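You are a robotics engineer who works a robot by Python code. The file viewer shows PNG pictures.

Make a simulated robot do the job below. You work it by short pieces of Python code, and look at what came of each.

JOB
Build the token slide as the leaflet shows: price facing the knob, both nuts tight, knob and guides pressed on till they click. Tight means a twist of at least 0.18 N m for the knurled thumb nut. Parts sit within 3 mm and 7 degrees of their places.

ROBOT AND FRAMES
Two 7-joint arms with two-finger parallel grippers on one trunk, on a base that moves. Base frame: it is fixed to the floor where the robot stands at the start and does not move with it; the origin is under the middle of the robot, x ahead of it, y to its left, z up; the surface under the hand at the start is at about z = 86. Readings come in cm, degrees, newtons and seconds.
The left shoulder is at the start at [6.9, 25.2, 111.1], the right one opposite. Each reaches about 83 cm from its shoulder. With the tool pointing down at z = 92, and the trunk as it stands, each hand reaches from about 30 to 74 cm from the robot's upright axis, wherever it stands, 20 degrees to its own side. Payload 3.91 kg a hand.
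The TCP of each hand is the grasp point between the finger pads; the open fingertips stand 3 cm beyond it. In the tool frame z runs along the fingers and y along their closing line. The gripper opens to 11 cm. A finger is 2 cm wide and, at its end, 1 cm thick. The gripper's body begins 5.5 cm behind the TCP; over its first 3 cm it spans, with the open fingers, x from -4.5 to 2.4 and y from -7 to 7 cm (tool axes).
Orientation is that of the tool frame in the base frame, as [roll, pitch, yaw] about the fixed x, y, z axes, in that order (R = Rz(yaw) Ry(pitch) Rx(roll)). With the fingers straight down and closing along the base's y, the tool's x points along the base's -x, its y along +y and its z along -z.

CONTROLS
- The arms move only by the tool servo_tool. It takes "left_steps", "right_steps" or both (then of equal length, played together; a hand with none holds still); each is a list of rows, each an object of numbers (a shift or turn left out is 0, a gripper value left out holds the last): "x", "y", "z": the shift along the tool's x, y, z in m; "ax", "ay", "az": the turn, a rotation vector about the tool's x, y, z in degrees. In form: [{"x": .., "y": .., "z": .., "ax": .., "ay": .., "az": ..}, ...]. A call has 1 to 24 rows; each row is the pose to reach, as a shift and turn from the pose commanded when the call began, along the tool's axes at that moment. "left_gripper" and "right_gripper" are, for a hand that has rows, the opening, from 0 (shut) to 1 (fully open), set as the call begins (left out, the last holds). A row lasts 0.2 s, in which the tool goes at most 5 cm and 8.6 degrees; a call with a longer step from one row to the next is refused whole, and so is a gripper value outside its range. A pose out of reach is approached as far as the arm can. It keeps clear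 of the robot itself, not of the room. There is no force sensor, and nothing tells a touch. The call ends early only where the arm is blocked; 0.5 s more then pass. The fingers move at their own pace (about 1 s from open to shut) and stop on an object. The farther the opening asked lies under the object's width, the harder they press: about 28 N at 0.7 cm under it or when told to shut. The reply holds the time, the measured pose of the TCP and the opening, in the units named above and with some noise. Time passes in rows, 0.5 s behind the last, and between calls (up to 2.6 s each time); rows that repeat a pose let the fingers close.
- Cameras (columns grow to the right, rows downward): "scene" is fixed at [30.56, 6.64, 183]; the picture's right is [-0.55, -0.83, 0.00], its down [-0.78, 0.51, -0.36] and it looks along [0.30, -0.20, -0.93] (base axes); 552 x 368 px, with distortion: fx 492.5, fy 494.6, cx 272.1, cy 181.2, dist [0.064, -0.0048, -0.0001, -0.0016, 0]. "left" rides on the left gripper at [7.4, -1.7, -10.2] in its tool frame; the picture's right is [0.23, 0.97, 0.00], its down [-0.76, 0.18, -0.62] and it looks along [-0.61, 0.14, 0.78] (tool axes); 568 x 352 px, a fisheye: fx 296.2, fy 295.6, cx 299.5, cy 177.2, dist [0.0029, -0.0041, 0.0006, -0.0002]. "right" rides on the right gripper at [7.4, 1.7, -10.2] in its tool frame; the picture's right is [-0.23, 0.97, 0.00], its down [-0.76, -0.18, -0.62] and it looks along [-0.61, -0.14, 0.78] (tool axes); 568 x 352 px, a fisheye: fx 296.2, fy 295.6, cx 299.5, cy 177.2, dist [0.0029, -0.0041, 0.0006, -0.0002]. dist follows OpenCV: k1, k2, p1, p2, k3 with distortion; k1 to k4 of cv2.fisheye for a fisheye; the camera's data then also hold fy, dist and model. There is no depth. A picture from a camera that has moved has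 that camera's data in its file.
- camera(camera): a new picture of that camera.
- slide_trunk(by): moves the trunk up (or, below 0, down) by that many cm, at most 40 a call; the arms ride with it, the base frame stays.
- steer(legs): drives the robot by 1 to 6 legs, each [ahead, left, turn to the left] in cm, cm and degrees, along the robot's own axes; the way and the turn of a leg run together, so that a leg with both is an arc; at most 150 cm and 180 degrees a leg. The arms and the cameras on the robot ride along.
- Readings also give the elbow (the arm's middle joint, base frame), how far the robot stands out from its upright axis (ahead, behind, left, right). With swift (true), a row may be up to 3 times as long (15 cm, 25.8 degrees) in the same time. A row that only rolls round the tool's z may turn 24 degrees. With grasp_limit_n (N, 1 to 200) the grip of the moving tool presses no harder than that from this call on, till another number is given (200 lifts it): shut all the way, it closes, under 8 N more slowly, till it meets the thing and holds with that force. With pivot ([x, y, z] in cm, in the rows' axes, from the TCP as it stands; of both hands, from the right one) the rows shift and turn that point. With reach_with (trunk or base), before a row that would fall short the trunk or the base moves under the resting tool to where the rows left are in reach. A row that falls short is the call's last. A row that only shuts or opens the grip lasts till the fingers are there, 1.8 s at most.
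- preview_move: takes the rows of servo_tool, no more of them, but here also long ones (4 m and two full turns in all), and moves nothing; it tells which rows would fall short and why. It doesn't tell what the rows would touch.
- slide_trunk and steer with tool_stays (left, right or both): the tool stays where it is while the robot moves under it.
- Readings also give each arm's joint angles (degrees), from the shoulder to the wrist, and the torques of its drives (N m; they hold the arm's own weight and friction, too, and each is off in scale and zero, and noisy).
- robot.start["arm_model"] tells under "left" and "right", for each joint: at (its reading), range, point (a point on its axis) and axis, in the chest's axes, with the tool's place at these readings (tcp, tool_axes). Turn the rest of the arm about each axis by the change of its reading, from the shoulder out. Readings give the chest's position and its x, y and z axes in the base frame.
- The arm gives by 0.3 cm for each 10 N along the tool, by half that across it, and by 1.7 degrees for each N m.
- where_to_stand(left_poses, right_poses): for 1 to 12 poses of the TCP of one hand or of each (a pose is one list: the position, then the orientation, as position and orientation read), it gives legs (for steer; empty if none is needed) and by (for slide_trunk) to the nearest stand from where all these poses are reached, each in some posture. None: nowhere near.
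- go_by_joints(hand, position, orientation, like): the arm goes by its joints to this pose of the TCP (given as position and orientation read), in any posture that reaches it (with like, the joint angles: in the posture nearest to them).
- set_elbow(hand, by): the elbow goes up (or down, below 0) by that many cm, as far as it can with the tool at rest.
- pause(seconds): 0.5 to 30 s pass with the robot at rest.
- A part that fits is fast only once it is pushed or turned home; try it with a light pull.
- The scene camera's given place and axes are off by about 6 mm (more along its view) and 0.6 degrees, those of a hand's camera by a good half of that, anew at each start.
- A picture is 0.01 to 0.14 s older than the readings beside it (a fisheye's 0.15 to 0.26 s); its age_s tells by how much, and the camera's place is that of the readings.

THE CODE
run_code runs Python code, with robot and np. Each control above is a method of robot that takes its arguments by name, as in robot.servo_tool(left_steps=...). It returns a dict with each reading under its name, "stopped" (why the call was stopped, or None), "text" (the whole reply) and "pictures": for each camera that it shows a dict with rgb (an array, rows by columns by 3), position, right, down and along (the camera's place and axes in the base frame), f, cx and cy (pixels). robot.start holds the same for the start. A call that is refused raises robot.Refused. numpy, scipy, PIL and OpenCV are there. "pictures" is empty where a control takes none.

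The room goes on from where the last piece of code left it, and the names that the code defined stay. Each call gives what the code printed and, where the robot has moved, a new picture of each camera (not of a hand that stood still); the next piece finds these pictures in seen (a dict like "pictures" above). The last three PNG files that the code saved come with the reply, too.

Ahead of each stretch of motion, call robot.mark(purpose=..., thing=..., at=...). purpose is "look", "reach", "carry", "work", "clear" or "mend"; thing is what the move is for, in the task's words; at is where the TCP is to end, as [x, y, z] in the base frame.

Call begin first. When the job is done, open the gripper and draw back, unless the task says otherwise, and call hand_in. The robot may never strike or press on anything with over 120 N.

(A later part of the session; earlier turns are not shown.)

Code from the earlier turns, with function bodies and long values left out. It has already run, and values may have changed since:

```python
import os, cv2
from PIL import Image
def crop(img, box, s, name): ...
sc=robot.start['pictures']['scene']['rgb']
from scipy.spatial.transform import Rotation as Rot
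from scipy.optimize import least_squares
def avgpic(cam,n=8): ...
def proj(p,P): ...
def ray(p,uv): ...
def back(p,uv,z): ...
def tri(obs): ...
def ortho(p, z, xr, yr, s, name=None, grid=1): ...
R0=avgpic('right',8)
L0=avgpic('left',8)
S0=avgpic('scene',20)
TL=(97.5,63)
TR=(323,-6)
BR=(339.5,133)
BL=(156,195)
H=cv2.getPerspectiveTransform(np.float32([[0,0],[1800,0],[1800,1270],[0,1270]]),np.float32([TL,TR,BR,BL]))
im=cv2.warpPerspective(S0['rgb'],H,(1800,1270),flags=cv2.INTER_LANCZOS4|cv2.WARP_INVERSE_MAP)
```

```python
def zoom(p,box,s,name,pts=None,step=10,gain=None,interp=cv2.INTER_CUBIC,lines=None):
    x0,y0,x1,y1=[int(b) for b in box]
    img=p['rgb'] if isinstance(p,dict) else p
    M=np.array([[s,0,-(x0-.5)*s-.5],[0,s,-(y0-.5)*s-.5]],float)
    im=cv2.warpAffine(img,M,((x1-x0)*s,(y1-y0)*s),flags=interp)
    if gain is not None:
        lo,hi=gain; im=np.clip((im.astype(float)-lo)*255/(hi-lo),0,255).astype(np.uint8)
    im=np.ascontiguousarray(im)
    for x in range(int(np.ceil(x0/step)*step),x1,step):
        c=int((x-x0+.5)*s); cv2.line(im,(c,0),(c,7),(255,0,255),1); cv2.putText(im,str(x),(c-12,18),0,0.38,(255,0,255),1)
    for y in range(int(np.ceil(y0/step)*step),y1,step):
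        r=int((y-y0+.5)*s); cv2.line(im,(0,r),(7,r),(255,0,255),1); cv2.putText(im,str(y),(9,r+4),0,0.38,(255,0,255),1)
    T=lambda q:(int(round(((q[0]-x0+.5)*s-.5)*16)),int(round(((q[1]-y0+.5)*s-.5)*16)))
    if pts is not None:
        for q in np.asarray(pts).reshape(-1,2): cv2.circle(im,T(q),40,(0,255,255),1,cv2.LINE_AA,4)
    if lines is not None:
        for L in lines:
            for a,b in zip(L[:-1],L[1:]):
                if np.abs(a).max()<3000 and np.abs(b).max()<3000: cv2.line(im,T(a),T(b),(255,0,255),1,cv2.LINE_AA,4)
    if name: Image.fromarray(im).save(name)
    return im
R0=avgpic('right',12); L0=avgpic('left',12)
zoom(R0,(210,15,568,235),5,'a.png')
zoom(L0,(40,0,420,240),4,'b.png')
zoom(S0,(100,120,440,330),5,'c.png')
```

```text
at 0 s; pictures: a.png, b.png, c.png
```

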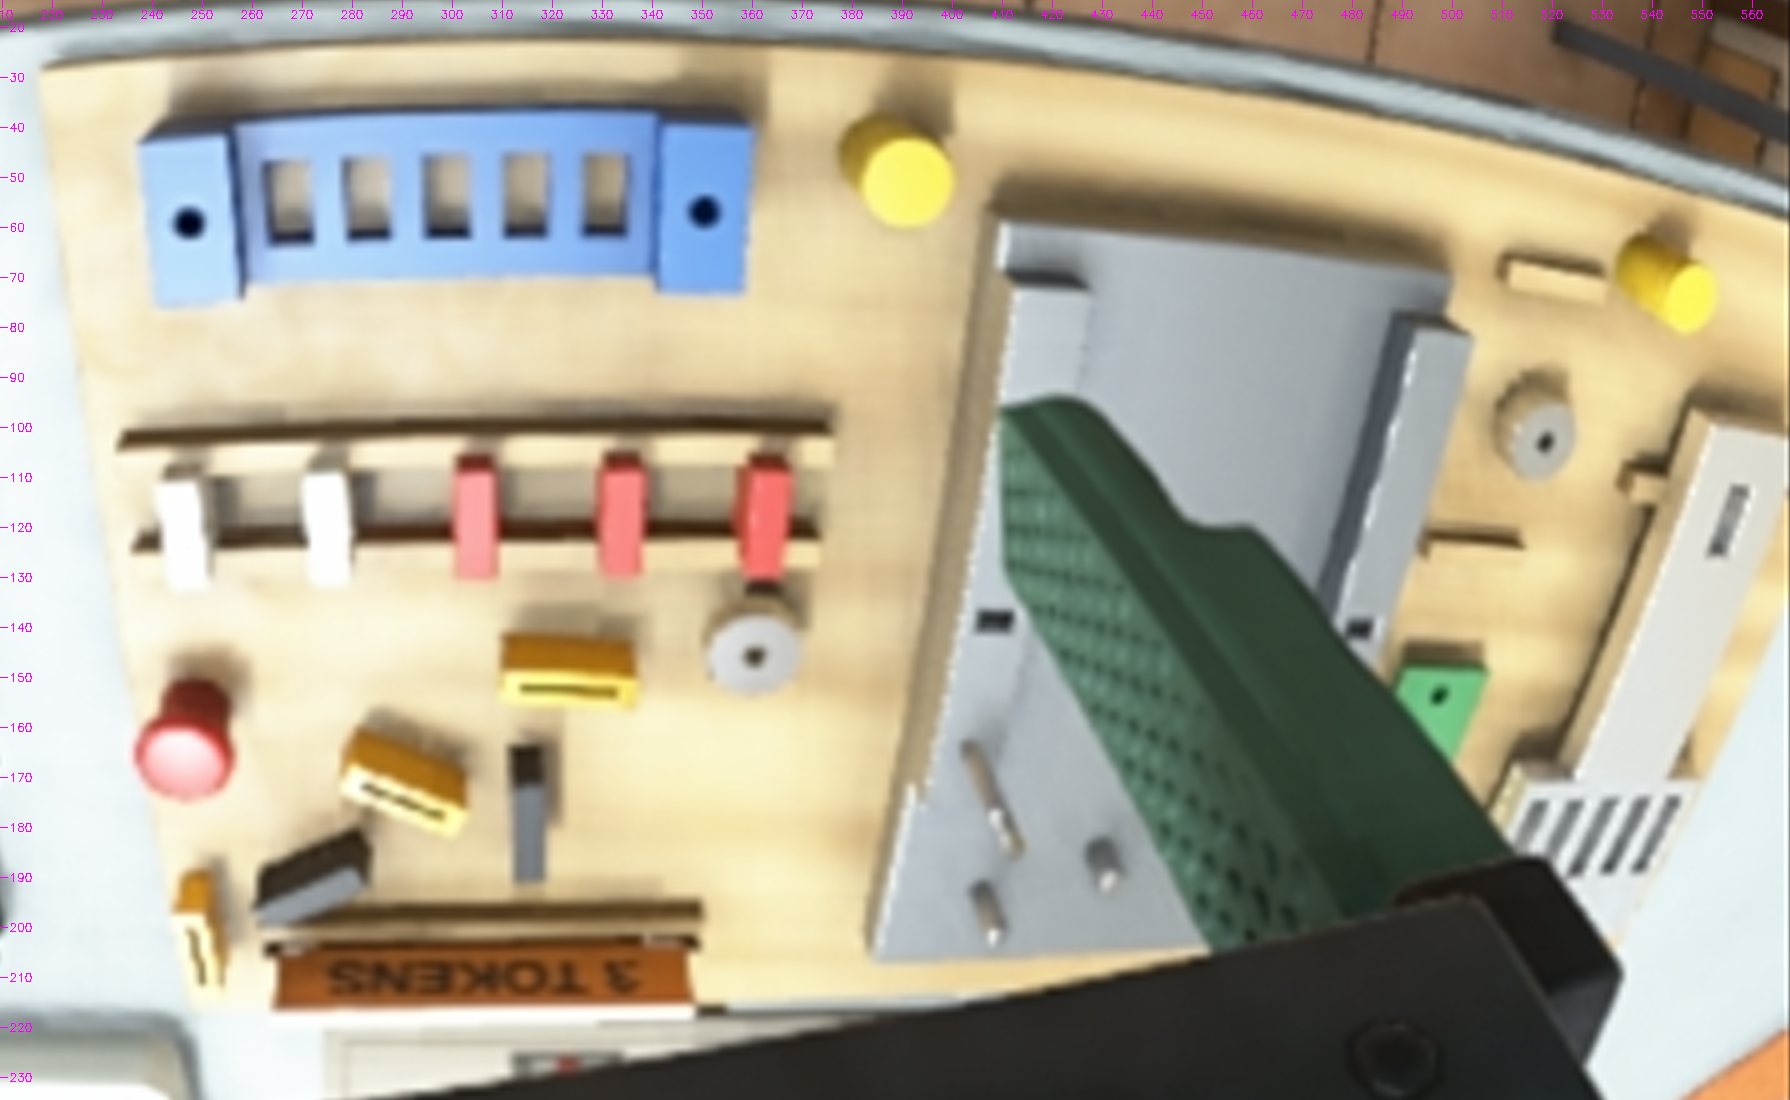

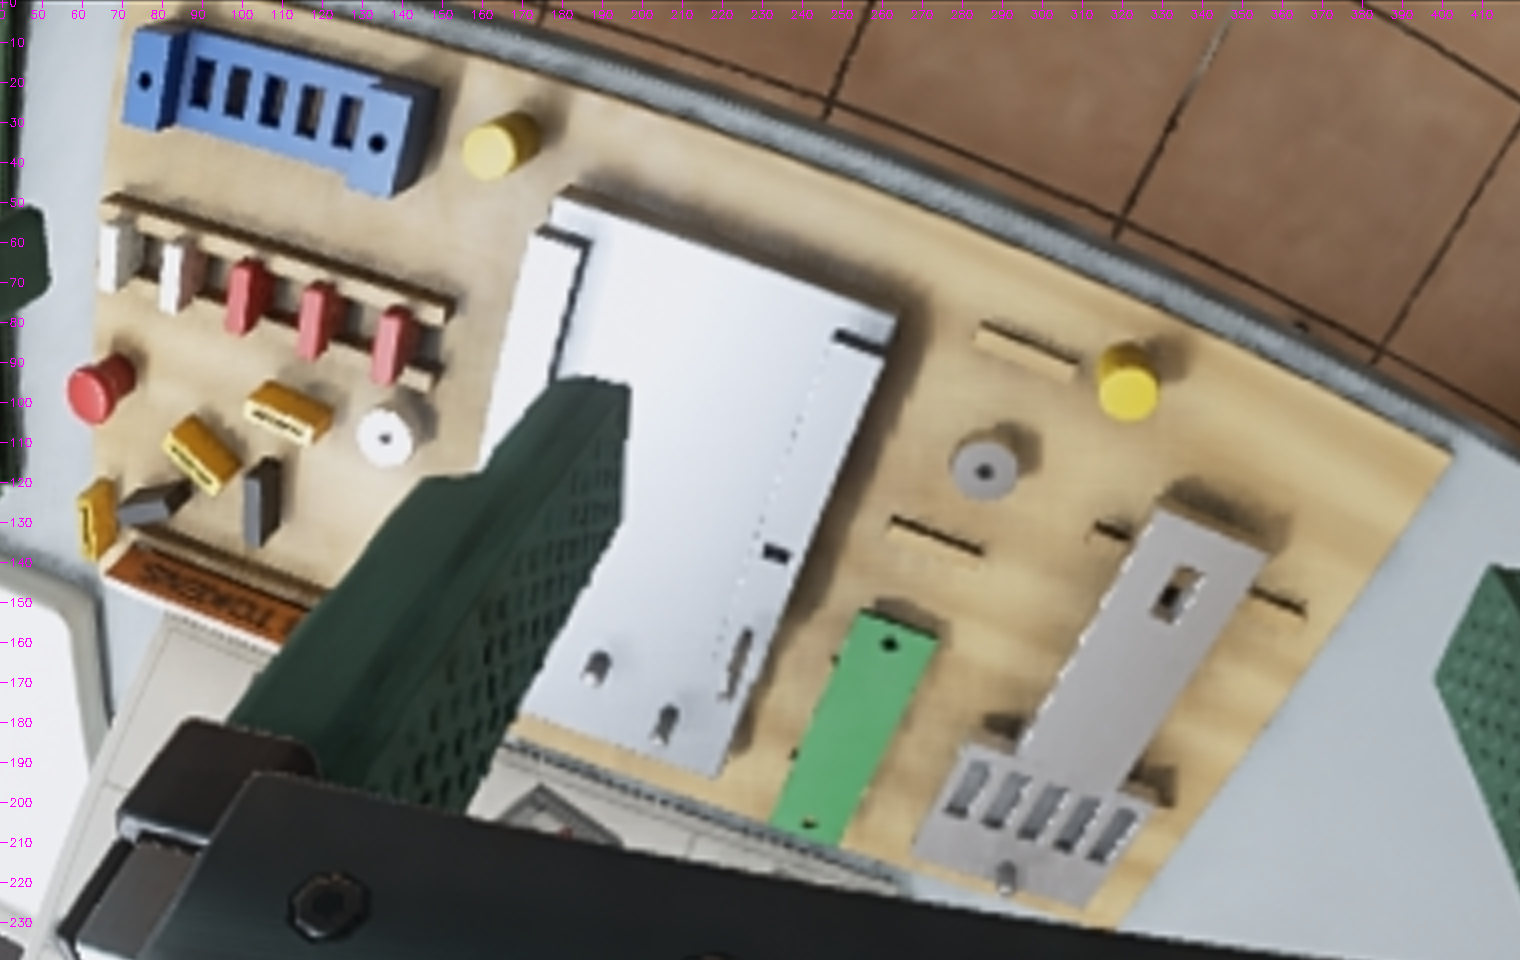

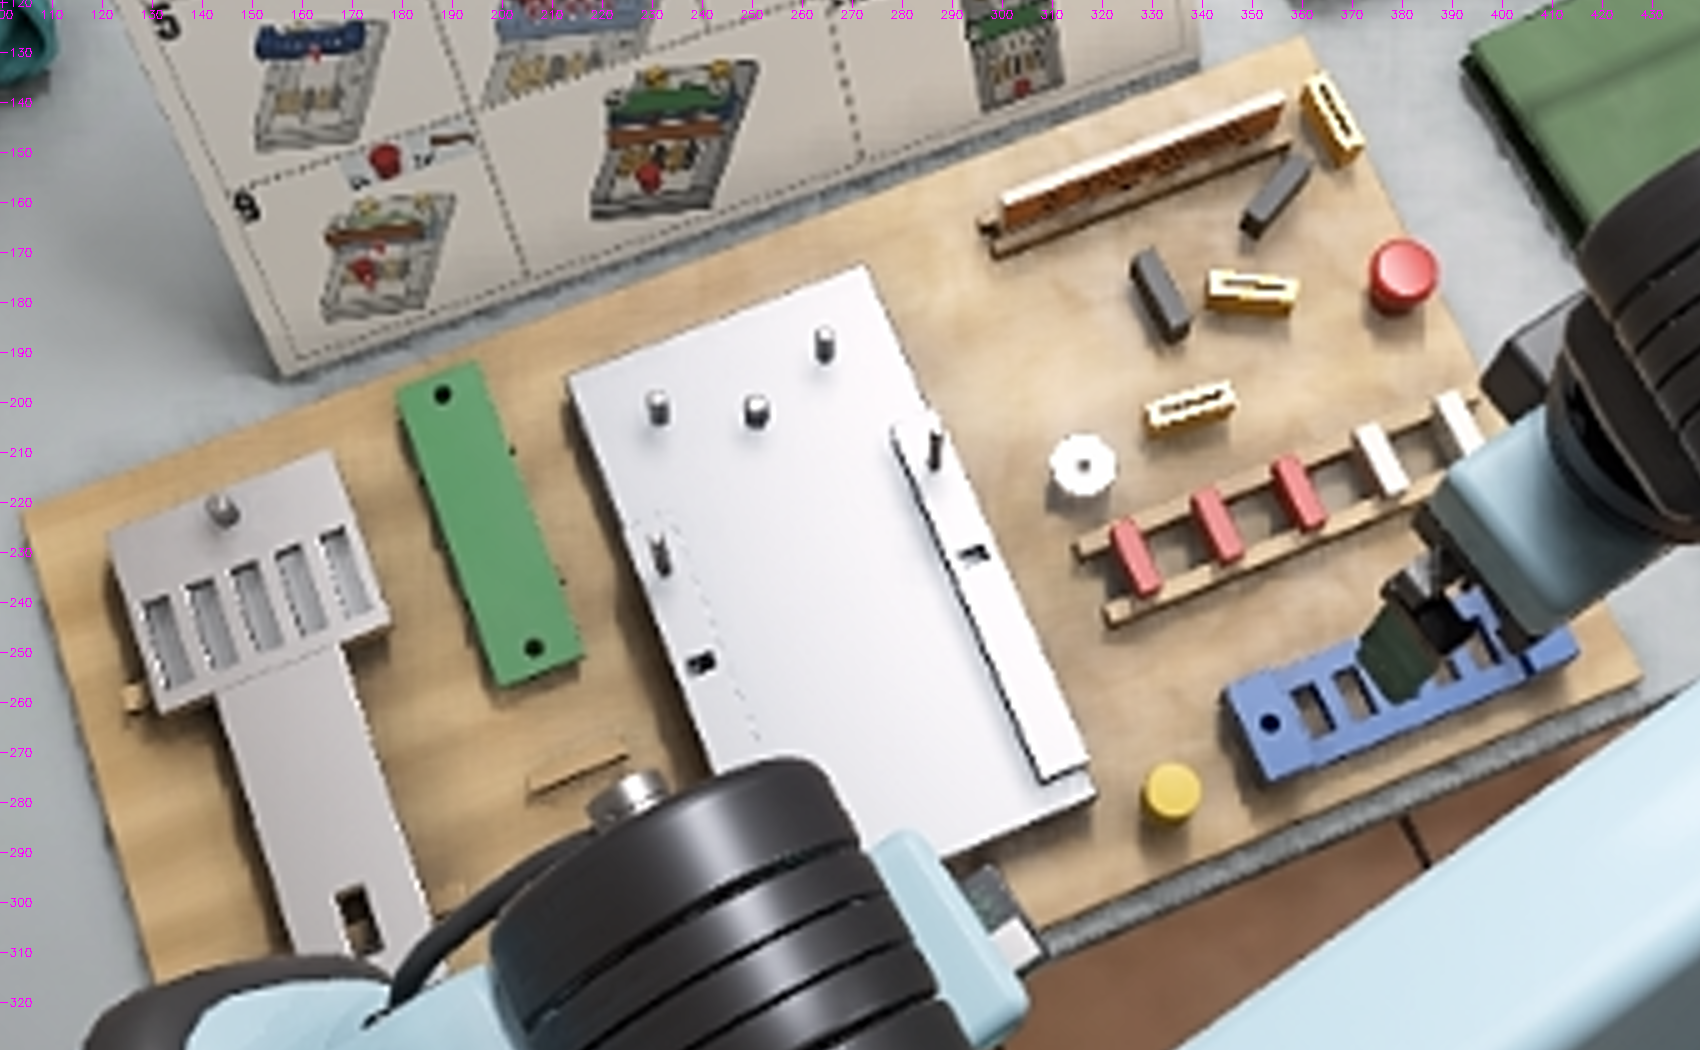

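```python
np.set_printoptions(precision=2,suppress=True,linewidth=170)
Z={'R':(R0,210,15,5),'L':(L0,40,0,4),'S':(S0,100,120,5)}
def zz(k,c): 
    p,x0,y0,s=Z[k]; return p,np.array([x0+(c[0]+.5)/s-.5,y0+(c[1]+.5)/s-.5])
P0=dict(
brL=dict(R=(704,212),L=(377,143),S=(1270,722)),brR=dict(R=(189,223),L=(145,80)),
nutR=dict(R=(755,656),L=(385,438),S=(1084,465)),nutL=dict(R=(1546,441),L=(985,471)),
grN=dict(R=(1440,695),L=(889,644),S=(534,648)),grF=dict(L=(809,824),S=(442,395)),
gR=dict(R=(908,182),L=(488,153),S=(1172,791)),gL=dict(R=(1688,297),L=(1128,395)),
knob=dict(R=(185,760),L=(93,395),S=(1405,270)),
bNR=dict(R=(1000,224),L=(556,198),S=(1096,793)),bNL=dict(R=(1450,275),L=(897,318)),
bFR=dict(R=(874,960),S=(863,265)),bFL=dict(L=(718,777),S=(567,378)),
shR=dict(R=(995,620),S=(974,553)),shL=dict(R=(1359,629),L=(776,553),S=(701,662)),
matNR=dict(R=(40,68),S=(1643,680)),
pinC=dict(R=(1108,878),L=(595,675),S=(757,403)),pinL=dict(L=(664,735),S=(658,399)),pinR=dict(R=(993,934),S=(825,335)),
stR=dict(R=(1014,848),S=(938,420)),stL=dict(L=(727,693),S=(657,528)),
tail=dict(L=(1162,507),R=(1712,422)),slot=dict(R=(1729,521),L=(1177,594),S=(359,920)),spin=dict(L=(1005,885),S=(219,503)),
b1=dict(R=(569,690),L=(280,420),S=(1189,402)),b2=dict(R=(402,803),L=(192,463),S=(1253,287)),b3=dict(R=(198,957),L=(91,525),S=(1335,112)),
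k1=dict(R=(529,833),L=(255,512),S=(1160,290)),k2=dict(R=(310,897),L=(145,510),S=(1281,192)),
r1=dict(R=(765,525),L=(388,352),S=(1137,554)),r2=dict(R=(622,523),L=(313,326),S=(1217,521)),r3=dict(R=(476,526),L=(243,303),S=(1299,489)),
w1=dict(R=(328,530),L=(174,281),S=(1382,457)),w2=dict(R=(184,535),L=(111,262)),
sgR=dict(R=(272,1017),L=(103,578),S=(1283,95)),sgL=dict(R=(698,1012),S=(1001,196)))
X0={}
for n,o in P0.items():
    X,res=tri([zz(k,c) for k,c in o.items()]); X0[n]=X
    print(n,X,res)
```

```text
brL [ 38.85 -17.1   90.15] [array([ 1.7, -1.5]), array([-0.3, -2.9]), array([-1.2, -2.9])]
brR [ 36.98 -28.33  89.71] [array([0.3, 1.4]), array([ 0.2, -1.1])]
nutR [ 51.06 -17.28  89.62] [array([ 2.6, -0.6]), array([-0.7, -3. ]), array([-0.6, -2.6])]
nutL [48.85  6.98 88.95] [array([0.1, 0.7]), array([ 0.2, -0.6])]
grN [56.92  4.6  89.28] [array([ 2.3, -0.9]), array([-0. , -2.8]), array([-0.4, -3.3])]
grF [66.36  2.7  91.54] [array([0.5, 0.1]), array([ 0.4, -0.2])]
gR [ 38.84 -12.5   90.27] [array([ 1.9, -1.7]), array([ 0.1, -3.2]), array([-1.1, -3.3])]
gL [44.22 11.22 89.86] [array([0.1, 0.8]), array([ 0.2, -0.7])]
knob [ 50.36 -32.48  90.54] [array([ 2. , -0.1]), array([-1.2, -2.7]), array([-1.1, -1.7])]
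bNR [ 40.43 -10.17  89.42] [array([ 1.8, -1.3]), array([-0.2, -3.5]), array([-1.4, -3.2])]
bNL [43.42  2.67 89.07] [array([0.1, 1. ]), array([ 0.3, -0.9])]
bFR [ 62.7  -14.75  89.69] [array([ 1.6, -1.6]), array([ 0.7, -1.6])]
bFL [64.13 -1.59 91.95] [array([-0.1, -0. ]), array([-0.1,  0.1])]
shR [ 49.94 -11.36  91.15] [array([ 1.5, -2.3]), array([ 0.3, -1.8])]
shL [52.41 -0.29 91.17] [array([ 2.2, -1.1]), array([-0.3, -2.8]), array([-0.6, -3. ])]
matNR [ 32.11 -29.96  90.29] [array([ 1.5, -3.1]), array([ 0.2, -1.9])]
pinC [59.95 -7.55 91.07] [array([ 2.6, -0.8]), array([-1.2, -2.7]), array([-0.8, -2.5])]
pinL [60.95 -3.83 93.41] [array([-0.8, -0.2]), array([-0.7,  0.3])]
pinR [ 60.43 -11.45  91.65] [array([ 1.9, -2.1]), array([ 0.8, -2. ])]
stR [ 53.92 -12.23  95.35] [array([ 1. , -1.3]), array([ 0.3, -1. ])]
stL [55.74 -0.87 96.36] [array([-0.8, -0.2]), array([-0.6,  0.3])]
tail [48.67 13.81 89.28] [array([ 0.2, -0.5]), array([0. , 0.5])]
slot [51.54 15.17 90.05] [array([ 1.8, -1.3]), array([-0.1, -2.4]), array([-0.8, -3.3])]
spin [66.8  11.84 92.78] [array([ 1., -0.]), array([ 0.7, -0.6])]
b1 [ 50.75 -22.2   90.03] [array([ 2.6, -0.7]), array([-0.8, -2.6]), array([-0.5, -2.3])]
b2 [ 53.22 -27.17  90.31] [array([ 2.8, -0.4]), array([-0.9, -2.7]), array([-0.4, -2.2])]
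b3 [ 57.57 -34.61  90.23] [array([ 2.2, -0.2]), array([-1.2, -2.2]), array([-0.6, -1.6])]
k1 [ 55.25 -24.06  90.12] [array([3., 0.]), array([-0.7, -3.1]), array([-0.3, -2.4])]
k2 [ 55.94 -30.55  90.39] [array([2.8, 0.1]), array([-1.2, -3. ]), array([-0.7, -2. ])]
r1 [ 46.93 -16.7   90.19] [array([ 2.5, -0.8]), array([-0.9, -3.5]), array([-1.2, -2.8])]
r2 [ 46.24 -20.11  90.15] [array([ 2.4, -0.5]), array([-0.7, -3.3]), array([-1. , -2.5])]
r3 [ 45.53 -23.53  90.19] [array([ 2.4, -0.6]), array([-1. , -3.3]), array([-1.2, -2.5])]
w1 [ 44.74 -26.95  90.39] [array([ 2.3, -0.5]), array([-1.1, -3.3]), array([-1.3, -2.4])]
w2 [ 44.76 -31.    89.42] [array([0.3, 2.1]), array([ 0.4, -1.6])]
sgR [ 58.76 -32.47  92.23] [array([2.4, 0.8]), array([-0.8, -2.9]), array([-0.4, -1.6])]
sgL [ 61.29 -20.5   91.93] [array([ 1.4, -1.2]), array([ 0.7, -1.1])]
at 0 s; pictures: none, as the robot has not moved
```

```python
for i in range(4):
    r=robot.camera(camera='right'); p=r['pictures']['right']; print({k:v for k,v in r.items() if k not in('pictures',)}); print(repr(p['position'].tolist()),p['along'].tolist(),p['right'].tolist())
print(os.listdir('pics')[:5]); 
S0['cam']='scene';R0['cam']='right';L0['cam']='left'
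CAL={'scene':np.zeros(6),'left':np.zeros(6),'right':np.zeros(6)}
def cor(p,c=None):
    c=CAL[p['cam']] if c is None else c
    A=np.array([p['right'],p['down'],p['along']]).T
    U,_,Vt=np.linalg.svd(A);A=U@Vt
    q=dict(p); q['position']=p['position']+A@c[:3]; B=A@Rot.from_rotvec(np.radians(c[3:6])).as_matrix()
    q['right'],q['down'],q['along']=B.T
    return q
OBS=[(n,)+zz(k,c) for n,o in P0.items() for k,c in o.items()]
def BA(OBS,X0,extra=None,sig=0.5,verbose=True):
    names=sorted(set(o[0] for o in OBS)); cams=['scene','left','right']
    x0=np.r_[np.concatenate([CAL[c] for c in cams]),np.concatenate([X0[n] for n in names])]
    groups={}
    for n,p,uv in OBS: groups.setdefault(id(p),[p,[],[]]); groups[id(p)][1].append(names.index(n)); groups[id(p)][2].append(uv)
    def f(x):
        C={c:x[6*i:6*i+6] for i,c in enumerate(cams)}; X=x[18:].reshape(-1,3); r=[]
        for p,idx,uv in groups.values(): r.append(((proj(cor(p,C[p['cam']]),X[idx])-np.array(uv))/sig).ravel())
        r+= [C['scene']/[.4,.4,.8,.4,.4,.4],C['left']/[.22,.22,.3,.25,.25,.25],C['right']/[.22,.22,.3,.25,.25,.25]]
        if extra: r.append(extra(dict(zip(names,X))))
        return np.concatenate(r)
    s=least_squares(f,x0,loss='soft_l1',f_scale=2)
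    C={c:s.x[6*i:6*i+6] for i,c in enumerate(cams)}; X=dict(zip(names,s.x[18:].reshape(-1,3)))
    sd=np.sqrt(np.diag(np.linalg.pinv(s.jac.T@s.jac)))
    if verbose:
        for i,c in enumerate(cams): print(c,C[c],sd[6*i:6*i+6])
        for i,n in enumerate(names): print(n,X[n],sd[18+3*i:21+3*i],[np.round(proj(cor(p,C[p['cam']]),X[n])-uv,1).tolist() for m,p,uv in OBS if m==n])
    return C,X
def ex(X):
    z=lambda n:X[n][2]
    return np.array([z('brL')-z('brR'),z('nutL')-z('nutR'),z('gL')-z('gR'),z('bNR')-z('bNL'),z('bNR')-z('bFL'),z('bNR')-z('bFR'),z('shL')-z('shR'),z('grN')-z('grF'),z('b1')-z('b2'),z('b1')-z('b3'),z('r1')-z('w2'),z('pinL')-z('pinR')])/0.05
C,X1=BA(OBS,X0,ex); CAL.update(C)
```

```text
{'stopped': None, 'text': 'taken', 'taken': ''}
[29.47, -20.78, 121.59] [0.6082, -0.1403, -0.7813] [0.2265, 0.9741, 0.0014]
{'stopped': None, 'text': 'taken', 'taken': ''}
[29.47, -20.78, 121.59] [0.6082, -0.1403, -0.7813] [0.2265, 0.9741, 0.0014]
{'stopped': None, 'text': 'taken', 'taken': ''}
[29.47, -20.78, 121.59] [0.6082, -0.1403, -0.7813] [0.2265, 0.9741, 0.0014]
{'stopped': None, 'text': 'taken', 'taken': ''}
[29.47, -20.78, 121.59] [0.6082, -0.1403, -0.7813] [0.2265, 0.9741, 0.0014]
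['001_scene.png', '065_left.png', '014_right.json', '001_right.png', '056_right.png']
scene [-0.21  0.   -0.23  0.51 -0.07  0.14] [0.34 0.35 0.57 0.24 0.22 0.19]
left [-0.07 -0.11 -0.02  0.22  0.02  0.16] [0.19 0.18 0.21 0.21 0.19 0.17]
right [ 0.04  0.05 -0.02 -0.01  0.02 -0.15] [0.2  0.18 0.23 0.2  0.19 0.17]
b1 [ 51.3  -22.53  89.34] [0.33 0.25 0.48] [[0.1, -0.2], [0.0, 0.5], [0.4, 0.1]]
b2 [ 53.96 -27.72  89.35] [0.36 0.29 0.48] [[0.0, -0.3], [0.2, 0.2], [0.3, -0.3]]
b3 [ 58.38 -35.3   89.34] [0.4  0.36 0.48] [[0.0, -0.4], [-0.2, 0.6], [0.1, 0.1]]
bFL [66.27 -2.09 89.13] [0.46 0.23 0.46] [[0.1, -0.4], [-0.1, -0.3]]
bFR [ 63.67 -14.84  89.12] [0.44 0.23 0.46] [[0.0, 0.1], [0.1, 0.1]]
bNL [43.24  2.61 89.13] [0.27 0.22 0.46] [[-0.1, 0.0], [0.1, -0.0]]
bNR [ 40.7  -10.26  89.12] [0.25 0.19 0.46] [[0.2, 0.1], [-0.2, -0.2], [-0.0, -0.1]]
brL [ 39.14 -17.25  89.74] [0.24 0.21 0.46] [[-0.1, -0.2], [0.0, 0.3], [0.0, 0.1]]
brR [ 36.85 -28.31  89.74] [0.24 0.29 0.46] [[-0.0, -0.2], [-0.0, 0.2]]
gL [44.02 11.11 89.95] [0.28 0.28 0.45] [[-0.0, 0.0], [0.0, -0.0]]
gR [ 39.11 -12.61  89.94] [0.24 0.19 0.45] [[0.1, -0.2], [0.1, 0.1], [0.2, -0.3]]
grF [68.55  2.43 88.82] [0.5  0.25 0.49] [[0.3, -0.3], [0.1, -0.4]]
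grN [57.43  4.62 88.81] [0.38 0.24 0.49] [[0.2, 0.1], [0.2, -0.1], [0.3, -0.3]]
k1 [ 55.96 -24.5   89.27] [0.38 0.27 0.49] [[0.2, 0.2], [0.3, -0.3], [0.4, -0.3]]
k2 [ 56.73 -31.17  89.44] [0.4  0.33 0.51] [[0.2, -0.1], [-0.1, -0.2], [0.0, -0.3]]
knob [ 51.01 -33.1   89.61] [0.35 0.35 0.51] [[-0.2, -0.1], [-0.1, 0.2], [-0.2, 0.2]]
matNR [ 32.72 -31.17  87.21] [0.25 0.51 1.29] [[0.0, -0.1], [0.0, -0.2]]
nutL [48.65  6.89 89.01] [0.31 0.25 0.47] [[-0.2, -0.1], [0.1, 0.1]]
nutR [ 51.56 -17.52  89.01] [0.33 0.22 0.47] [[0.1, 0.1], [-0.0, 0.0], [0.2, 0.0]]
pinC [60.61 -7.65 90.47] [0.41 0.21 0.47] [[-0.0, -0.2], [-0.4, 0.1], [-0.3, 0.1]]
pinL [62.68 -4.36 91.09] [0.43 0.22 0.47] [[-0.4, 0.1], [-0.3, 0.3]]
pinR [ 61.37 -11.49  91.09] [0.42 0.21 0.47] [[0.1, -0.3], [0.0, -0.3]]
r1 [ 47.38 -16.91  89.58] [0.3  0.21 0.47] [[0.0, 0.1], [-0.1, -0.3], [-0.3, -0.1]]
r2 [ 46.68 -20.38  89.5 ] [0.3  0.23 0.48] [[-0.0, 0.3], [0.1, -0.2], [-0.0, 0.1]]
r3 [ 46.   -23.88  89.45] [0.29 0.26 0.48] [[-0.0, 0.1], [-0.1, -0.3], [-0.2, -0.0]]
sgL [ 62.34 -20.69  91.23] [0.44 0.25 0.48] [[-0.2, 0.2], [-0.2, 0.3]]
sgR [ 59.6  -33.11  91.33] [0.42 0.34 0.49] [[-0.0, 0.3], [0.4, -0.2], [0.2, 0.1]]
shL [52.87 -0.3  90.69] [0.33 0.21 0.45] [[-0.1, -0.1], [0.1, 0.2], [0.1, 0.0]]
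shR [ 50.62 -11.39  90.69] [0.32 0.2  0.45] [[-0.0, 0.2], [0.1, 0.2]]
slot [51.96 15.29 89.63] [0.34 0.31 0.49] [[-0.0, -0.2], [-0.1, 0.2], [-0.0, 0.1]]
spin [68.71 11.98 90.58] [0.52 0.3  0.54] [[0.2, -0.0], [0.1, -0.1]]
stL [57.38 -1.28 93.94] [0.4  0.21 0.49] [[-0.4, -0.1], [-0.4, 0.2]]
stR [ 54.61 -12.2   94.91] [0.35 0.2  0.43] [[-0.4, 0.5], [-0.2, 1.2]]
tail [48.43 13.67 89.41] [0.33 0.31 0.5 ] [[-0.0, 0.1], [0.0, -0.2]]
w1 [ 45.22 -27.4   89.57] [0.29 0.29 0.5 ] [[-0.0, 0.1], [-0.1, -0.3], [-0.2, -0.0]]
w2 [ 44.52 -30.89  89.58] [0.29 0.31 0.47] [[0.0, 0.3], [0.1, -0.4]]
at 0 s; pictures: none, as the robot has not moved
```

```python
Sc=cor(S0)
bl=back(Sc,(156,195),86.1); br=back(Sc,(339.5,133),86.1); print(bl,br,np.linalg.norm(bl-br))
ew=(br-bl)/np.linalg.norm(br-bl); v=ray(Sc,(97.5,63))[0]; t=(bl-Sc['position'])@ew/(v@ew); tl=Sc['position']+t*v; print(tl,np.linalg.norm(tl-bl),np.degrees(np.arctan2(np.linalg.norm((tl-bl)[:2]),(tl-bl)[2])))
# mat frame: u along the base plate (away), v to the left
ang=np.degrees(np.arctan2(*((X1['bFL']+X1['bFR']-X1['bNL']-X1['bNR'])[[1,0]]))); print('ang',ang)
def Rdown(yaw,pitch=0):
    # yaw=180: camera on the robot's side. pitch>0 tips the fingers away from the camera side
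    return Rot.from_euler('xyz',[180,0,yaw],degrees=True)*Rot.from_rotvec([0,-np.radians(pitch),0])
print(Rdown(180).as_matrix(),Rdown(180,30).as_matrix())
ST={k:v for k,v in robot.start.items() if k not in('pictures','arm_model')}
CMD={h:[np.array(ST[h+'_position'],float),Rdown(180)] for h in('left','right')}
def rows_from(h,poses):
    p0,r0=CMD[h]; out=[]
    for p,r in poses:
        d=r0.inv().apply(np.asarray(p)-p0)/100; a=np.degrees((r0.inv()*r).as_rotvec())
        out.append(dict(x=float(d[0]),y=float(d[1]),z=float(d[2]),ax=float(a[0]),ay=float(a[1]),az=float(a[2])))
    return out
def dense(h,wps,blend=3.0):
    # wps: list of (xyz, yaw, pitch); yaw is unwrapped; corners are rounded
    Q=np.array([np.r_[CMD[h][0],YP[h]]]+[np.r_[w[0],w[1],(w[2] if len(w)>2 else 0)] for w in wps],float)
    W=np.array([1,1,1,.55,.55]); pts=[Q[0]]
    for i in range(1,len(Q)-1):
        a,b,c=Q[i-1],Q[i],Q[i+1]; la=np.linalg.norm((a-b)[:3])+1e-6; lc=np.linalg.norm((c-b)[:3])+1e-6
        A=b+(a-b)*min(.5,blend/la); Cc=b+(c-b)*min(.5,blend/lc)
        for t in np.linspace(0,1,15): pts.append((1-t)**2*A+2*t*(1-t)*b+t*t*Cc)
    pts.append(Q[-1]); pts=np.array(pts); d=np.diff(pts,axis=0)
    s=np.r_[0,np.cumsum(np.maximum(np.linalg.norm(d[:,:3],axis=1),np.linalg.norm(d[:,3:],axis=1)*0.56))]
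    return pts,s
def prof(n,ramp=2.0):
    k=np.arange(n)+.5; w=np.minimum(1,np.minimum(k+.3,n-k+.1)/ramp); return np.cumsum(w)/w.sum()
def nrows(L,v):
    n=1
    while np.diff(np.r_[0,prof(n)]).max()*L>v: n+=1
    return n
def sample(pts,s,n):
    t=prof(n)*s[-1]; return np.array([np.interp(t,s+np.arange(len(s))*1e-9,pts[:,j]) for j in range(5)]).T
YP={'left':np.array([180.,0]),'right':np.array([180.,0])}
LOG=[]
def report(r,hs):
    ST.update({k:v for k,v in r.items() if k!='pictures'})
    print('t',r.get('t'),'stopped:',r['stopped'])
    for h in hs:
        e=np.array(r[h+'_position'])-CMD[h][0]; re=np.degrees((Rot.from_euler('xyz',r[h+'_orientation'],degrees=True)*CMD[h][1].inv()).as_rotvec())
        print(' ',h,'pos',r[h+'_position'],'err',e,'rot err',re,'w',r[h+'_gripper_width'],'\n    q',r[h+'_joint angles'],'tq',r[h+'_joint torques'])
    known=('t:','left_','right_','trunk','robot x','stands','chest')
    for l in r['text'].split('\n'):
        if not l.startswith(known): print('  >',l)
    print('  chest',r.get('chest position'))
def play(Q,grip={},**kw):
    # Q: hand -> array of rows (x,y,z,yaw,pitch)
    n=len(next(iter(Q.values()))); r=None
    for i in range(0,n,24):
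        a={}
        for h,q in Q.items():
            a[h+'_steps']=rows_from(h,[(w[:3],Rdown(w[3],w[4])) for w in q[i:i+24]])
            if h in grip and grip[h] is not None: a[h+'_gripper']=float(np.clip(grip[h]/11,0,1))
        r=robot.servo_tool(**a,**kw)
        for h,q in Q.items():
            w=q[min(i+24,n)-1]; CMD[h]=[np.array(w[:3]),Rdown(w[3],w[4])]; YP[h]=np.array(w[3:])
        LOG.append({k:v for k,v in r.items() if k!='pictures'}); report(r,Q.keys())
        if r['stopped']: break
    return r
def plan(left=None,right=None,v=4.5,blend=3.0,n=None,hold=0):
    D={h:dense(h,w,blend) for h,w in(('left',left),('right',right)) if w is not None}
    n=max([nrows(s[-1],v) for _,s in D.values()]+[n or 1])
    Q={h:sample(p,s,n) for h,(p,s) in D.items()}
    return {h:np.r_[q,np.repeat(q[-1:],hold,0)] for h,q in Q.items()}
def preview(Q):
    a={}
    for h,q in Q.items():
        idx=np.unique(np.linspace(0,len(q)-1,min(len(q),24)).round().astype(int))
        a[h+'_steps']=rows_from(h,[(w[:3],Rdown(w[3],w[4])) for w in q[idx]])
    print(len(q),'rows;',robot.preview_move(**a)['text'])
def virt(h,pos,R):
    p=dict(R0 if h=='right' else L0); r0=Rot.from_euler('xyz',robot.start[h+'_orientation'],degrees=True); t0=np.array(robot.start[h+'_position'])
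    T=R*r0.inv(); p['position']=pos+T.apply(p['position']-t0)
    for k in('right','down','along'): p[k]=T.apply(p[k])
    return p
eh=(tl-bl)/np.linalg.norm(tl-bl); LW=np.linalg.norm(br-bl); LH=np.linalg.norm(tl-bl)
def LP(a,b): return bl+ew*LW*a/1800+eh*LH*(1-b/1270)
def sim(h,pos,yaw,pitch,name):
    p=virt(h,np.array(pos,float),Rdown(yaw,pitch)); U,V=np.meshgrid(np.arange(568),np.arange(352)); d=ray(p,np.c_[U.ravel(),V.ravel()])
    nn=np.cross(ew,eh); t1=((bl-p['position'])@nn)/(d@nn); P=p['position']+d*t1[:,None]; a=(P-bl)@ew; b=(P-bl)@eh
    ok=(t1>0)&(a>0)&(a<LW)&(b>0)&(b<LH); t2=(88-p['position'][2])/d[:,2]; P2=p['position']+d*t2[:,None]; P=np.where(ok[:,None],P,P2)
    uv=proj(Sc,P).reshape(352,568,2).astype(np.float32); im=cv2.remap(S0['rgb'],uv[...,0],uv[...,1],cv2.INTER_LINEAR)
    im=(0.7*im+0.3*p['rgb']).astype(np.uint8); Image.fromarray(cv2.resize(im,None,fx=2,fy=2)).save(name); print('cam',p['position'],'dist to from-above',np.linalg.norm(LP(1450,1070)-p['position']),'step6',np.linalg.norm(LP(700,700)-p['position']), 'tip clearance',(np.array(pos)+Rdown(yaw,pitch).apply([0,0,3])-bl)@nn)
sim('right',(60,-19,99),180-5,28,'a.png')
sim('right',(58,-21,99),180,20,'b.png')
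```

```text
[73.96  7.51 86.1 ] [ 64.42 -33.13  86.1 ] 41.74901359322985
[ 88.58   4.08 112.29] 30.18864310067534 29.8261788742699
ang -11.408580574946098
[[-1.  0.  0.]
 [ 0.  1.  0.]
 [ 0.  0. -1.]] [[-0.87  0.    0.5 ]
 [ 0.    1.    0.  ]
 [-0.5   0.   -0.87]]
cam [ 48.8  -16.25 104.56] dist to from-above 26.210803062639197 step6 29.503822641949018 tip clearance 10.421554842384307
cam [ 47.49 -19.24 106.09] dist to from-above 27.183569777976142 step6 31.871995226256512 tip clearance 11.972222979556056
at 0 s; pictures: a.png, b.png
```

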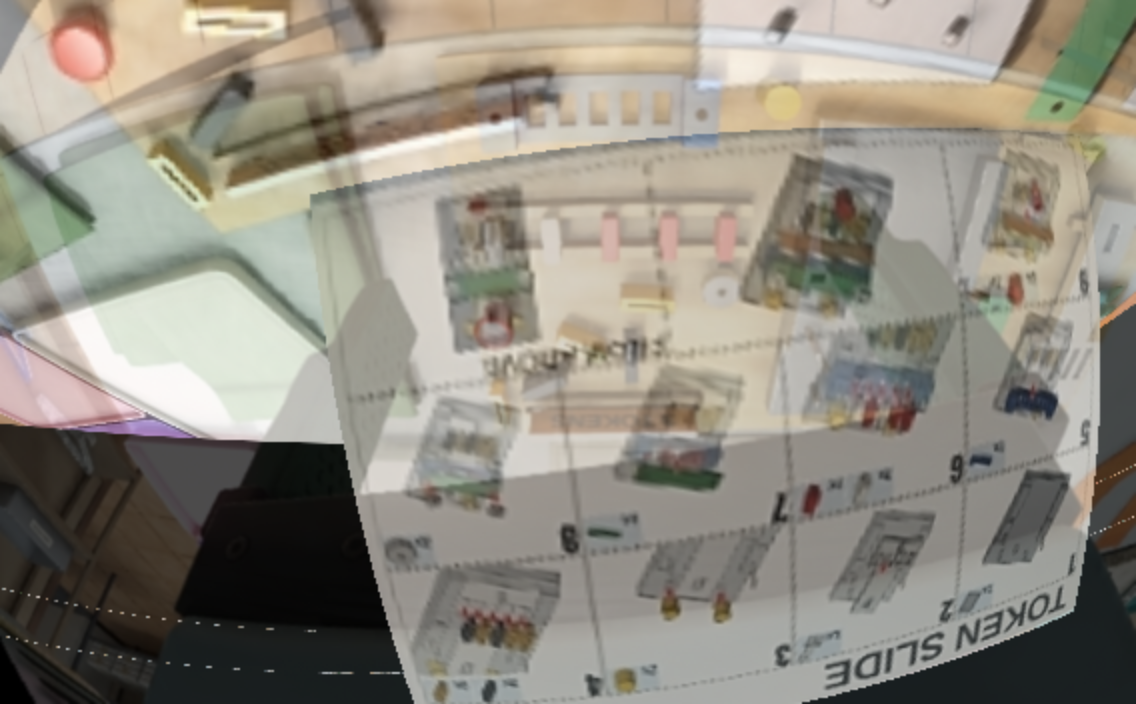

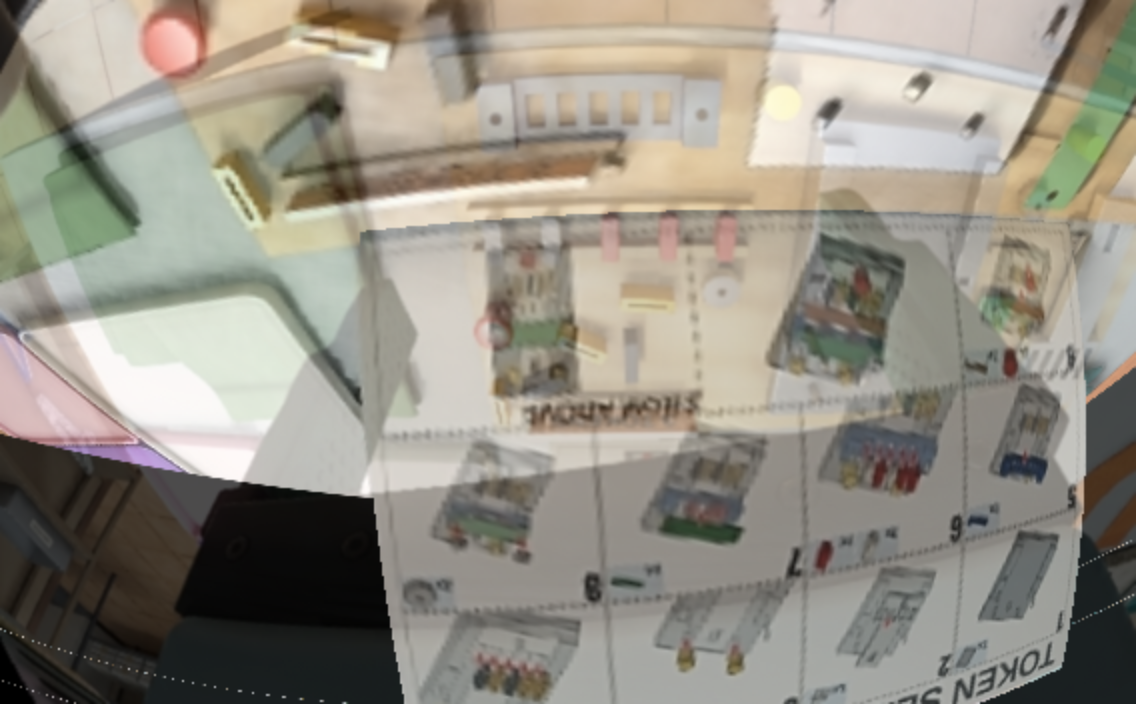

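```python
sim('right',(65.5,-20,98),176,30,'a.png')
sim('left',(50,9,103),172,0,'b.png')
Q=plan(left=[((50,9,103),172,0)],right=[((55,-21,104),177,20),((65.5,-20,98),176,30)],v=3.5)
preview(Q)
print(robot.preview_move(left_steps=rows_from('left',[((60.3,13.6,92),Rdown(168.6)),((58,10,102),Rdown(130)),((54,2,102),Rdown(60)),((52,-6,102),Rdown(-11.4)),((52,-6,92.5),Rdown(-11.4))])))
```

```text
cam [ 54.07 -17.43 103.16] dist to from-above 21.146199329068853 step6 24.55533365297196 tip clearance 5.030789167948017
cam [ 42.52   8.23 113.17] dist to from-above 48.59299004845416 step6 41.6718041368183 tip clearance 27.44322429657877
11 rows; every row is in reach
{'stopped': None, 'text': "left hand would fall short: row 4, 5 (row 4: the arm would meet the robot's body; short by 1.3 cm and 45.0 degrees; another posture of the arm reaches the last pose; with reach_with the robot looks for a place from which the rows are in reach)", 'left hand would fall short': "row 4, 5 (row 4: the arm would meet the robot's body; short by 1.3 cm and 45.0 degrees; another posture of the arm reaches the last pose; with reach_with the robot looks for a place from which the rows are in reach)", 'pictures': {}}
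at 0 s; pictures: scene, a.png, b.png
```

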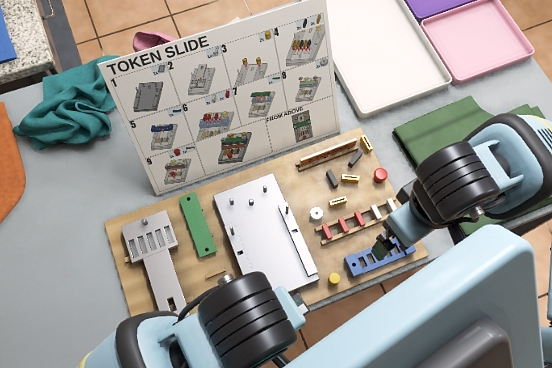

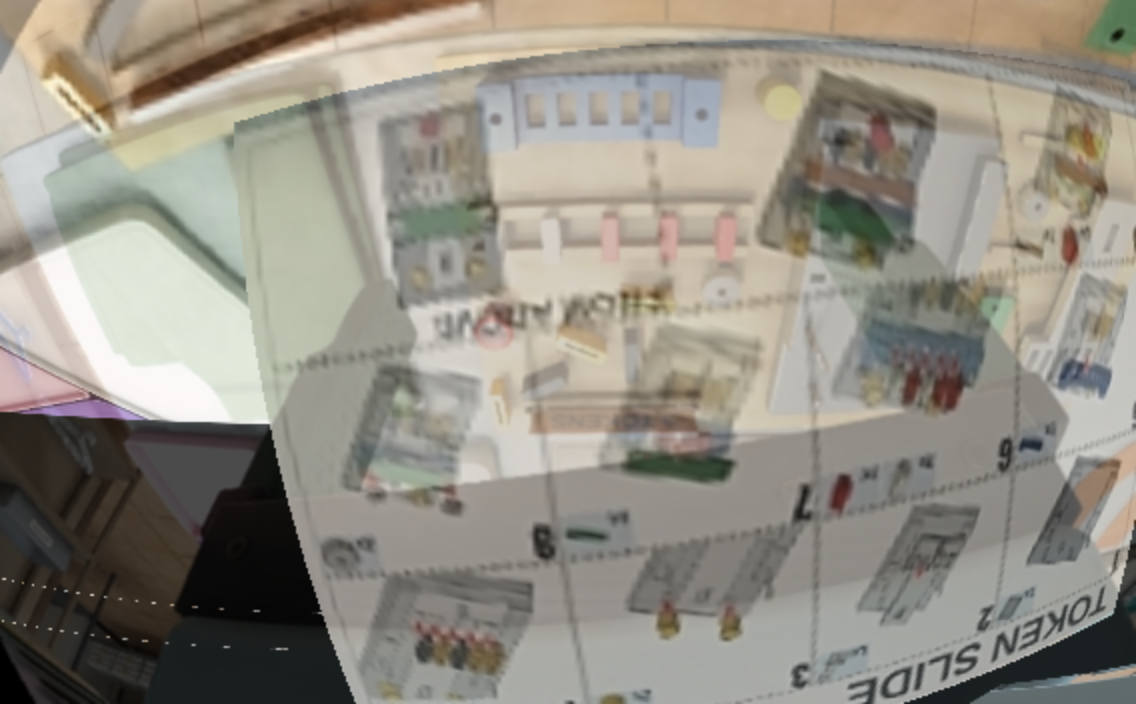

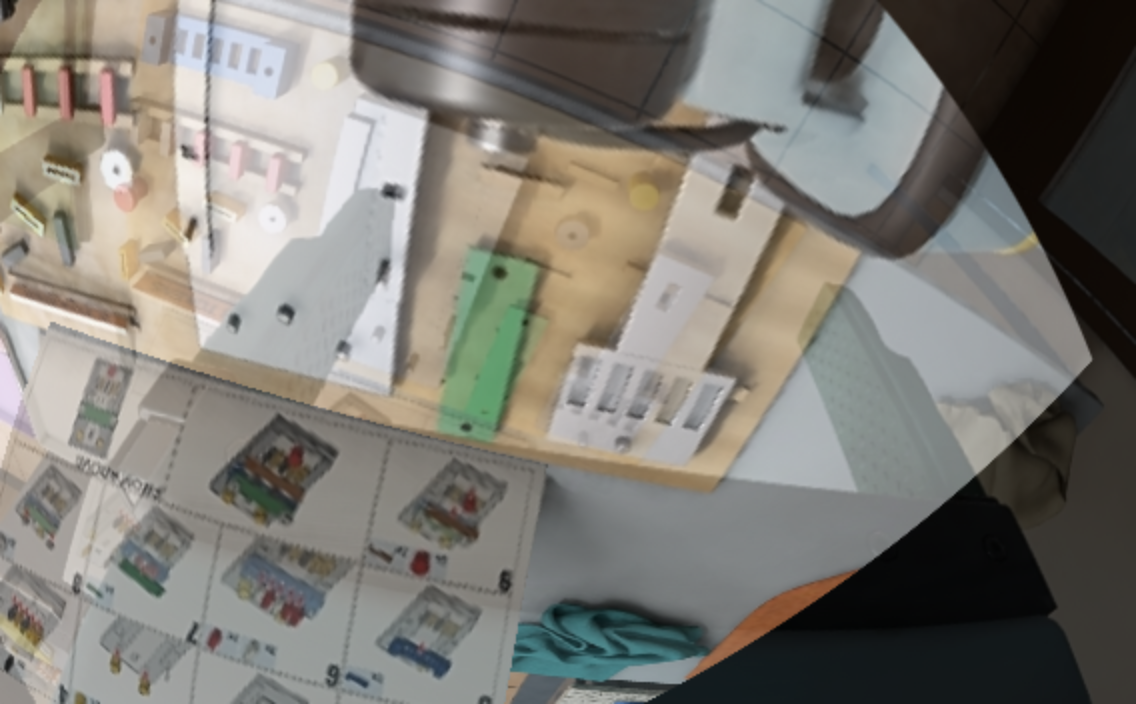

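```python
def pv(h,wps,show=True):
    t=robot.preview_move(**{h+'_steps':rows_from(h,[(w[0],Rdown(w[1],w[2] if len(w)>2 else 0)) for w in wps])})['text']
    if show: print(t)
    return t
pv('left',[((60.3,13.6,100),168.6)]+[((60.3,13.6,100),168.6-15*i) for i in range(1,20)])
pv('left',[((60.3,13.6,100),168.6)]+[((60.3,13.6,100),168.6+15*i) for i in range(1,20)])
pv('left',[((52,0,100),168.6)]+[((52,0,100),168.6-15*i) for i in range(1,20)])
pv('left',[((52,0,100),168.6)]+[((52,0,100),168.6+15*i) for i in range(1,20)])
pv('left',[((52,-6,93),168.6)]+[((52,-6,93),168.6-15*i) for i in range(1,20)])
pv('left',[((52,-6,93),168.6)]+[((52,-6,93),168.6+15*i) for i in range(1,20)])
pv('right',[((52,-20,95),168.6)]+[((52,-20,95),168.6-15*i) for i in range(1,20)])
pv('right',[((52,-20,95),168.6)]+[((52,-20,95),168.6+15*i) for i in range(1,20)])
```

```text
left hand would fall short: row 13, 14, 15 (row 13: joint 3, 7 at its end (1 is at the shoulder); short by 0.2 cm and 28.0 degrees; another posture of the arm reaches the last pose; with reach_with the robot looks for a place from which the rows are in reach)
left hand would fall short: row 12, 13, 14 (row 12: joint 3, 7 at its end (1 is at the shoulder); short by 0.1 cm and 13.0 degrees; another posture of the arm reaches the last pose; with reach_with the robot looks for a place from which the rows are in reach)
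left hand would fall short: row 13, 14, 15 (row 13: joint 3, 5, 7 at its end (1 is at the shoulder); short by 0.2 cm and 38.0 degrees; another posture of the arm reaches the last pose; with reach_with the robot looks for a place from which the rows are in reach)
left hand would fall short: row 11, 12, 13, 14 (row 11: joint 3, 5, 7 at its end (1 is at the shoulder); short by 0.1 cm and 7.0 degrees; another posture of the arm reaches the last pose; with reach_with the robot looks for a place from which the rows are in reach)
left hand would fall short: row 13, 14, 15, 16, 17 (row 13: the arm would meet the robot's body; short by 0.0 cm and 56.0 degrees; another posture of the arm reaches the last pose; with reach_with the robot looks for a place from which the rows are in reach)
left hand would fall short: row 10, 11, 12, 13, 14 (row 10: the arm would meet the robot's body; short by 0.0 cm and 12.0 degrees; another posture of the arm reaches the last pose; with reach_with the robot looks for a place from which the rows are in reach)
right hand would fall short: row 13, 14, 15, 16, 17, 18, 19, 20 (row 13: joint 7 at its end (1 is at the shoulder); short by 0.1 cm and 116.0 degrees; another posture of the arm reaches the last pose; with reach_with the robot looks for a place from which the rows are in reach)
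right hand would fall short: row 6, 7, 8, 9, 10, 11, 12, 13, 14 (row 6: joint 7 at its end (1 is at the shoulder); short by 0.0 cm and 12.0 degrees; another posture of the arm reaches the last pose; with reach_with the robot looks for a place from which the rows are in reach)
at 0 s; pictures: scene
```

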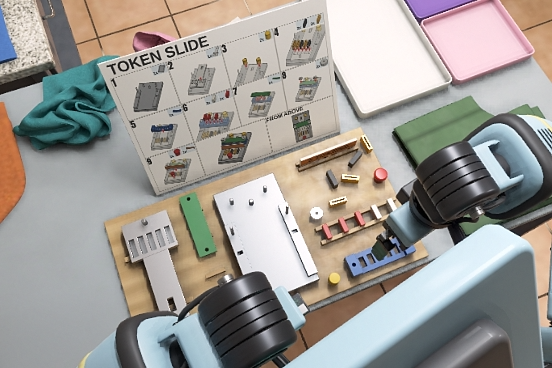

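```python
def rows_from(h,poses):
    p0,r0=CMD[h]; out=[]; prev=np.zeros(3)
    for p,r in poses:
        d=r0.inv().apply(np.asarray(p)-p0)/100; a=np.degrees((r0.inv()*r).as_rotvec()); n=np.linalg.norm(a)
        if n>1e-6:
            a=min([a+360*k*a/n for k in(-1,0,1)],key=lambda b:np.linalg.norm(b-prev))
        prev=a
        out.append(dict(x=float(d[0]),y=float(d[1]),z=float(d[2]),ax=float(a[0]),ay=float(a[1]),az=float(a[2])))
    return out
pv('left',[((60.3,13.6,100),168.6)]+[((60.3,13.6,100),168.6-15*i) for i in range(1,20)])
pv('left',[((52,-6,93),168.6)]+[((52,-6,93),168.6-15*i) for i in range(1,20)])
pv('left',[((60.3,13.6,92),168.6),((58,10,102),130),((54,2,102),60),((52,-6,102),-11.4),((52,-6,92.5),-11.4)])
pv('right',[((52,-20,95),168.6)]+[((52,-20,95),168.6-15*i) for i in range(1,22)])
pv('right',[((58,-35,92),168.6)]+[((58,-35,92),168.6+10*i) for i in range(1,14)])
pv('right',[((45,-5,92),168.6)]+[((45,-5,92),168.6+10*i) for i in range(1,14)])
```

```text
left hand would fall short: row 16, 17, 18, 19, 20 (row 16: joint 7 at its end (1 is at the shoulder); short by 0.0 cm and 14.0 degrees; another posture of the arm reaches the last pose; with reach_with the robot looks for a place from which the rows are in reach)
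left hand would fall short: row 17, 18, 19, 20 (row 17: joint 7 at its end (1 is at the shoulder); short by 0.0 cm and 6.0 degrees; another posture of the arm reaches the last pose; with reach_with the robot looks for a place from which the rows are in reach)
every row is in reach
right hand would fall short: row 22 (row 22: joint 3, 7 at its end (1 is at the shoulder); short by 0.3 cm and 18.0 degrees; another posture of the arm reaches the last pose; with reach_with the robot looks for a place from which the rows are in reach)
right hand would fall short: row 5, 6, 7, 8, 9, 10, 11, 12, 13, 14 (row 5: joint 7 at its end (1 is at the shoulder); short by 0.0 cm and 4.0 degrees; another posture of the arm reaches the last pose; with reach_with the robot looks for a place from which the rows are in reach)
right hand would fall short: row 11, 12, 13, 14 (row 11: joint 7 at its end (1 is at the shoulder); short by 0.0 cm and 12.0 degrees; another posture of the arm reaches the last pose; with reach_with the robot looks for a place from which the rows are in reach)
at 0 s; pictures: scene
```

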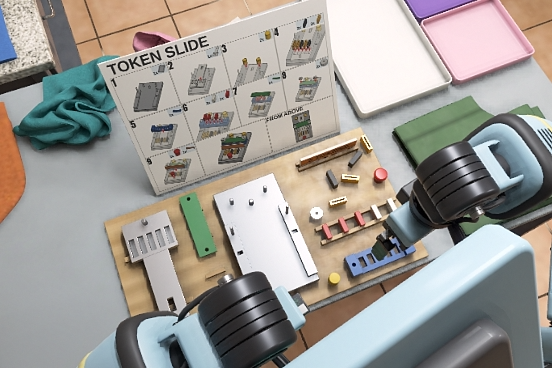

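```python
def toolpose(r,h): return np.array(r[h+'_position'],float),Rot.from_euler('xyz',r[h+'_orientation'],degrees=True)
for h,p in(('right',R0),('left',L0)):
    p['tool']=toolpose(robot.start,h); p['w']=robot.start[h+'_gripper_width']
def T2W(p,P): return p['tool'][0]+p['tool'][1].apply(np.asarray(P,float).reshape(-1,3))
def fing(p,w):
    L=[]
    for s in(-1,1):
        L.append(proj(cor(p),T2W(p,[[1,s*w/2,-4],[1,s*w/2,3],[-1,s*w/2,3],[-1,s*w/2,-4]])))
        L.append(proj(cor(p),T2W(p,[[1,s*w/2,3],[1,s*(w/2+1),3],[-1,s*(w/2+1),3],[-1,s*w/2,3]])))
    return L
zoom(R0,(80,60,568,300),3,'a.png',lines=fing(R0,11)+fing(R0,3.6),step=20)
zoom(L0,(40,60,540,300),3,'b.png',lines=fing(L0,11)+fing(L0,7),step=20)
```

```text
at 0 s; pictures: a.png, b.png
```

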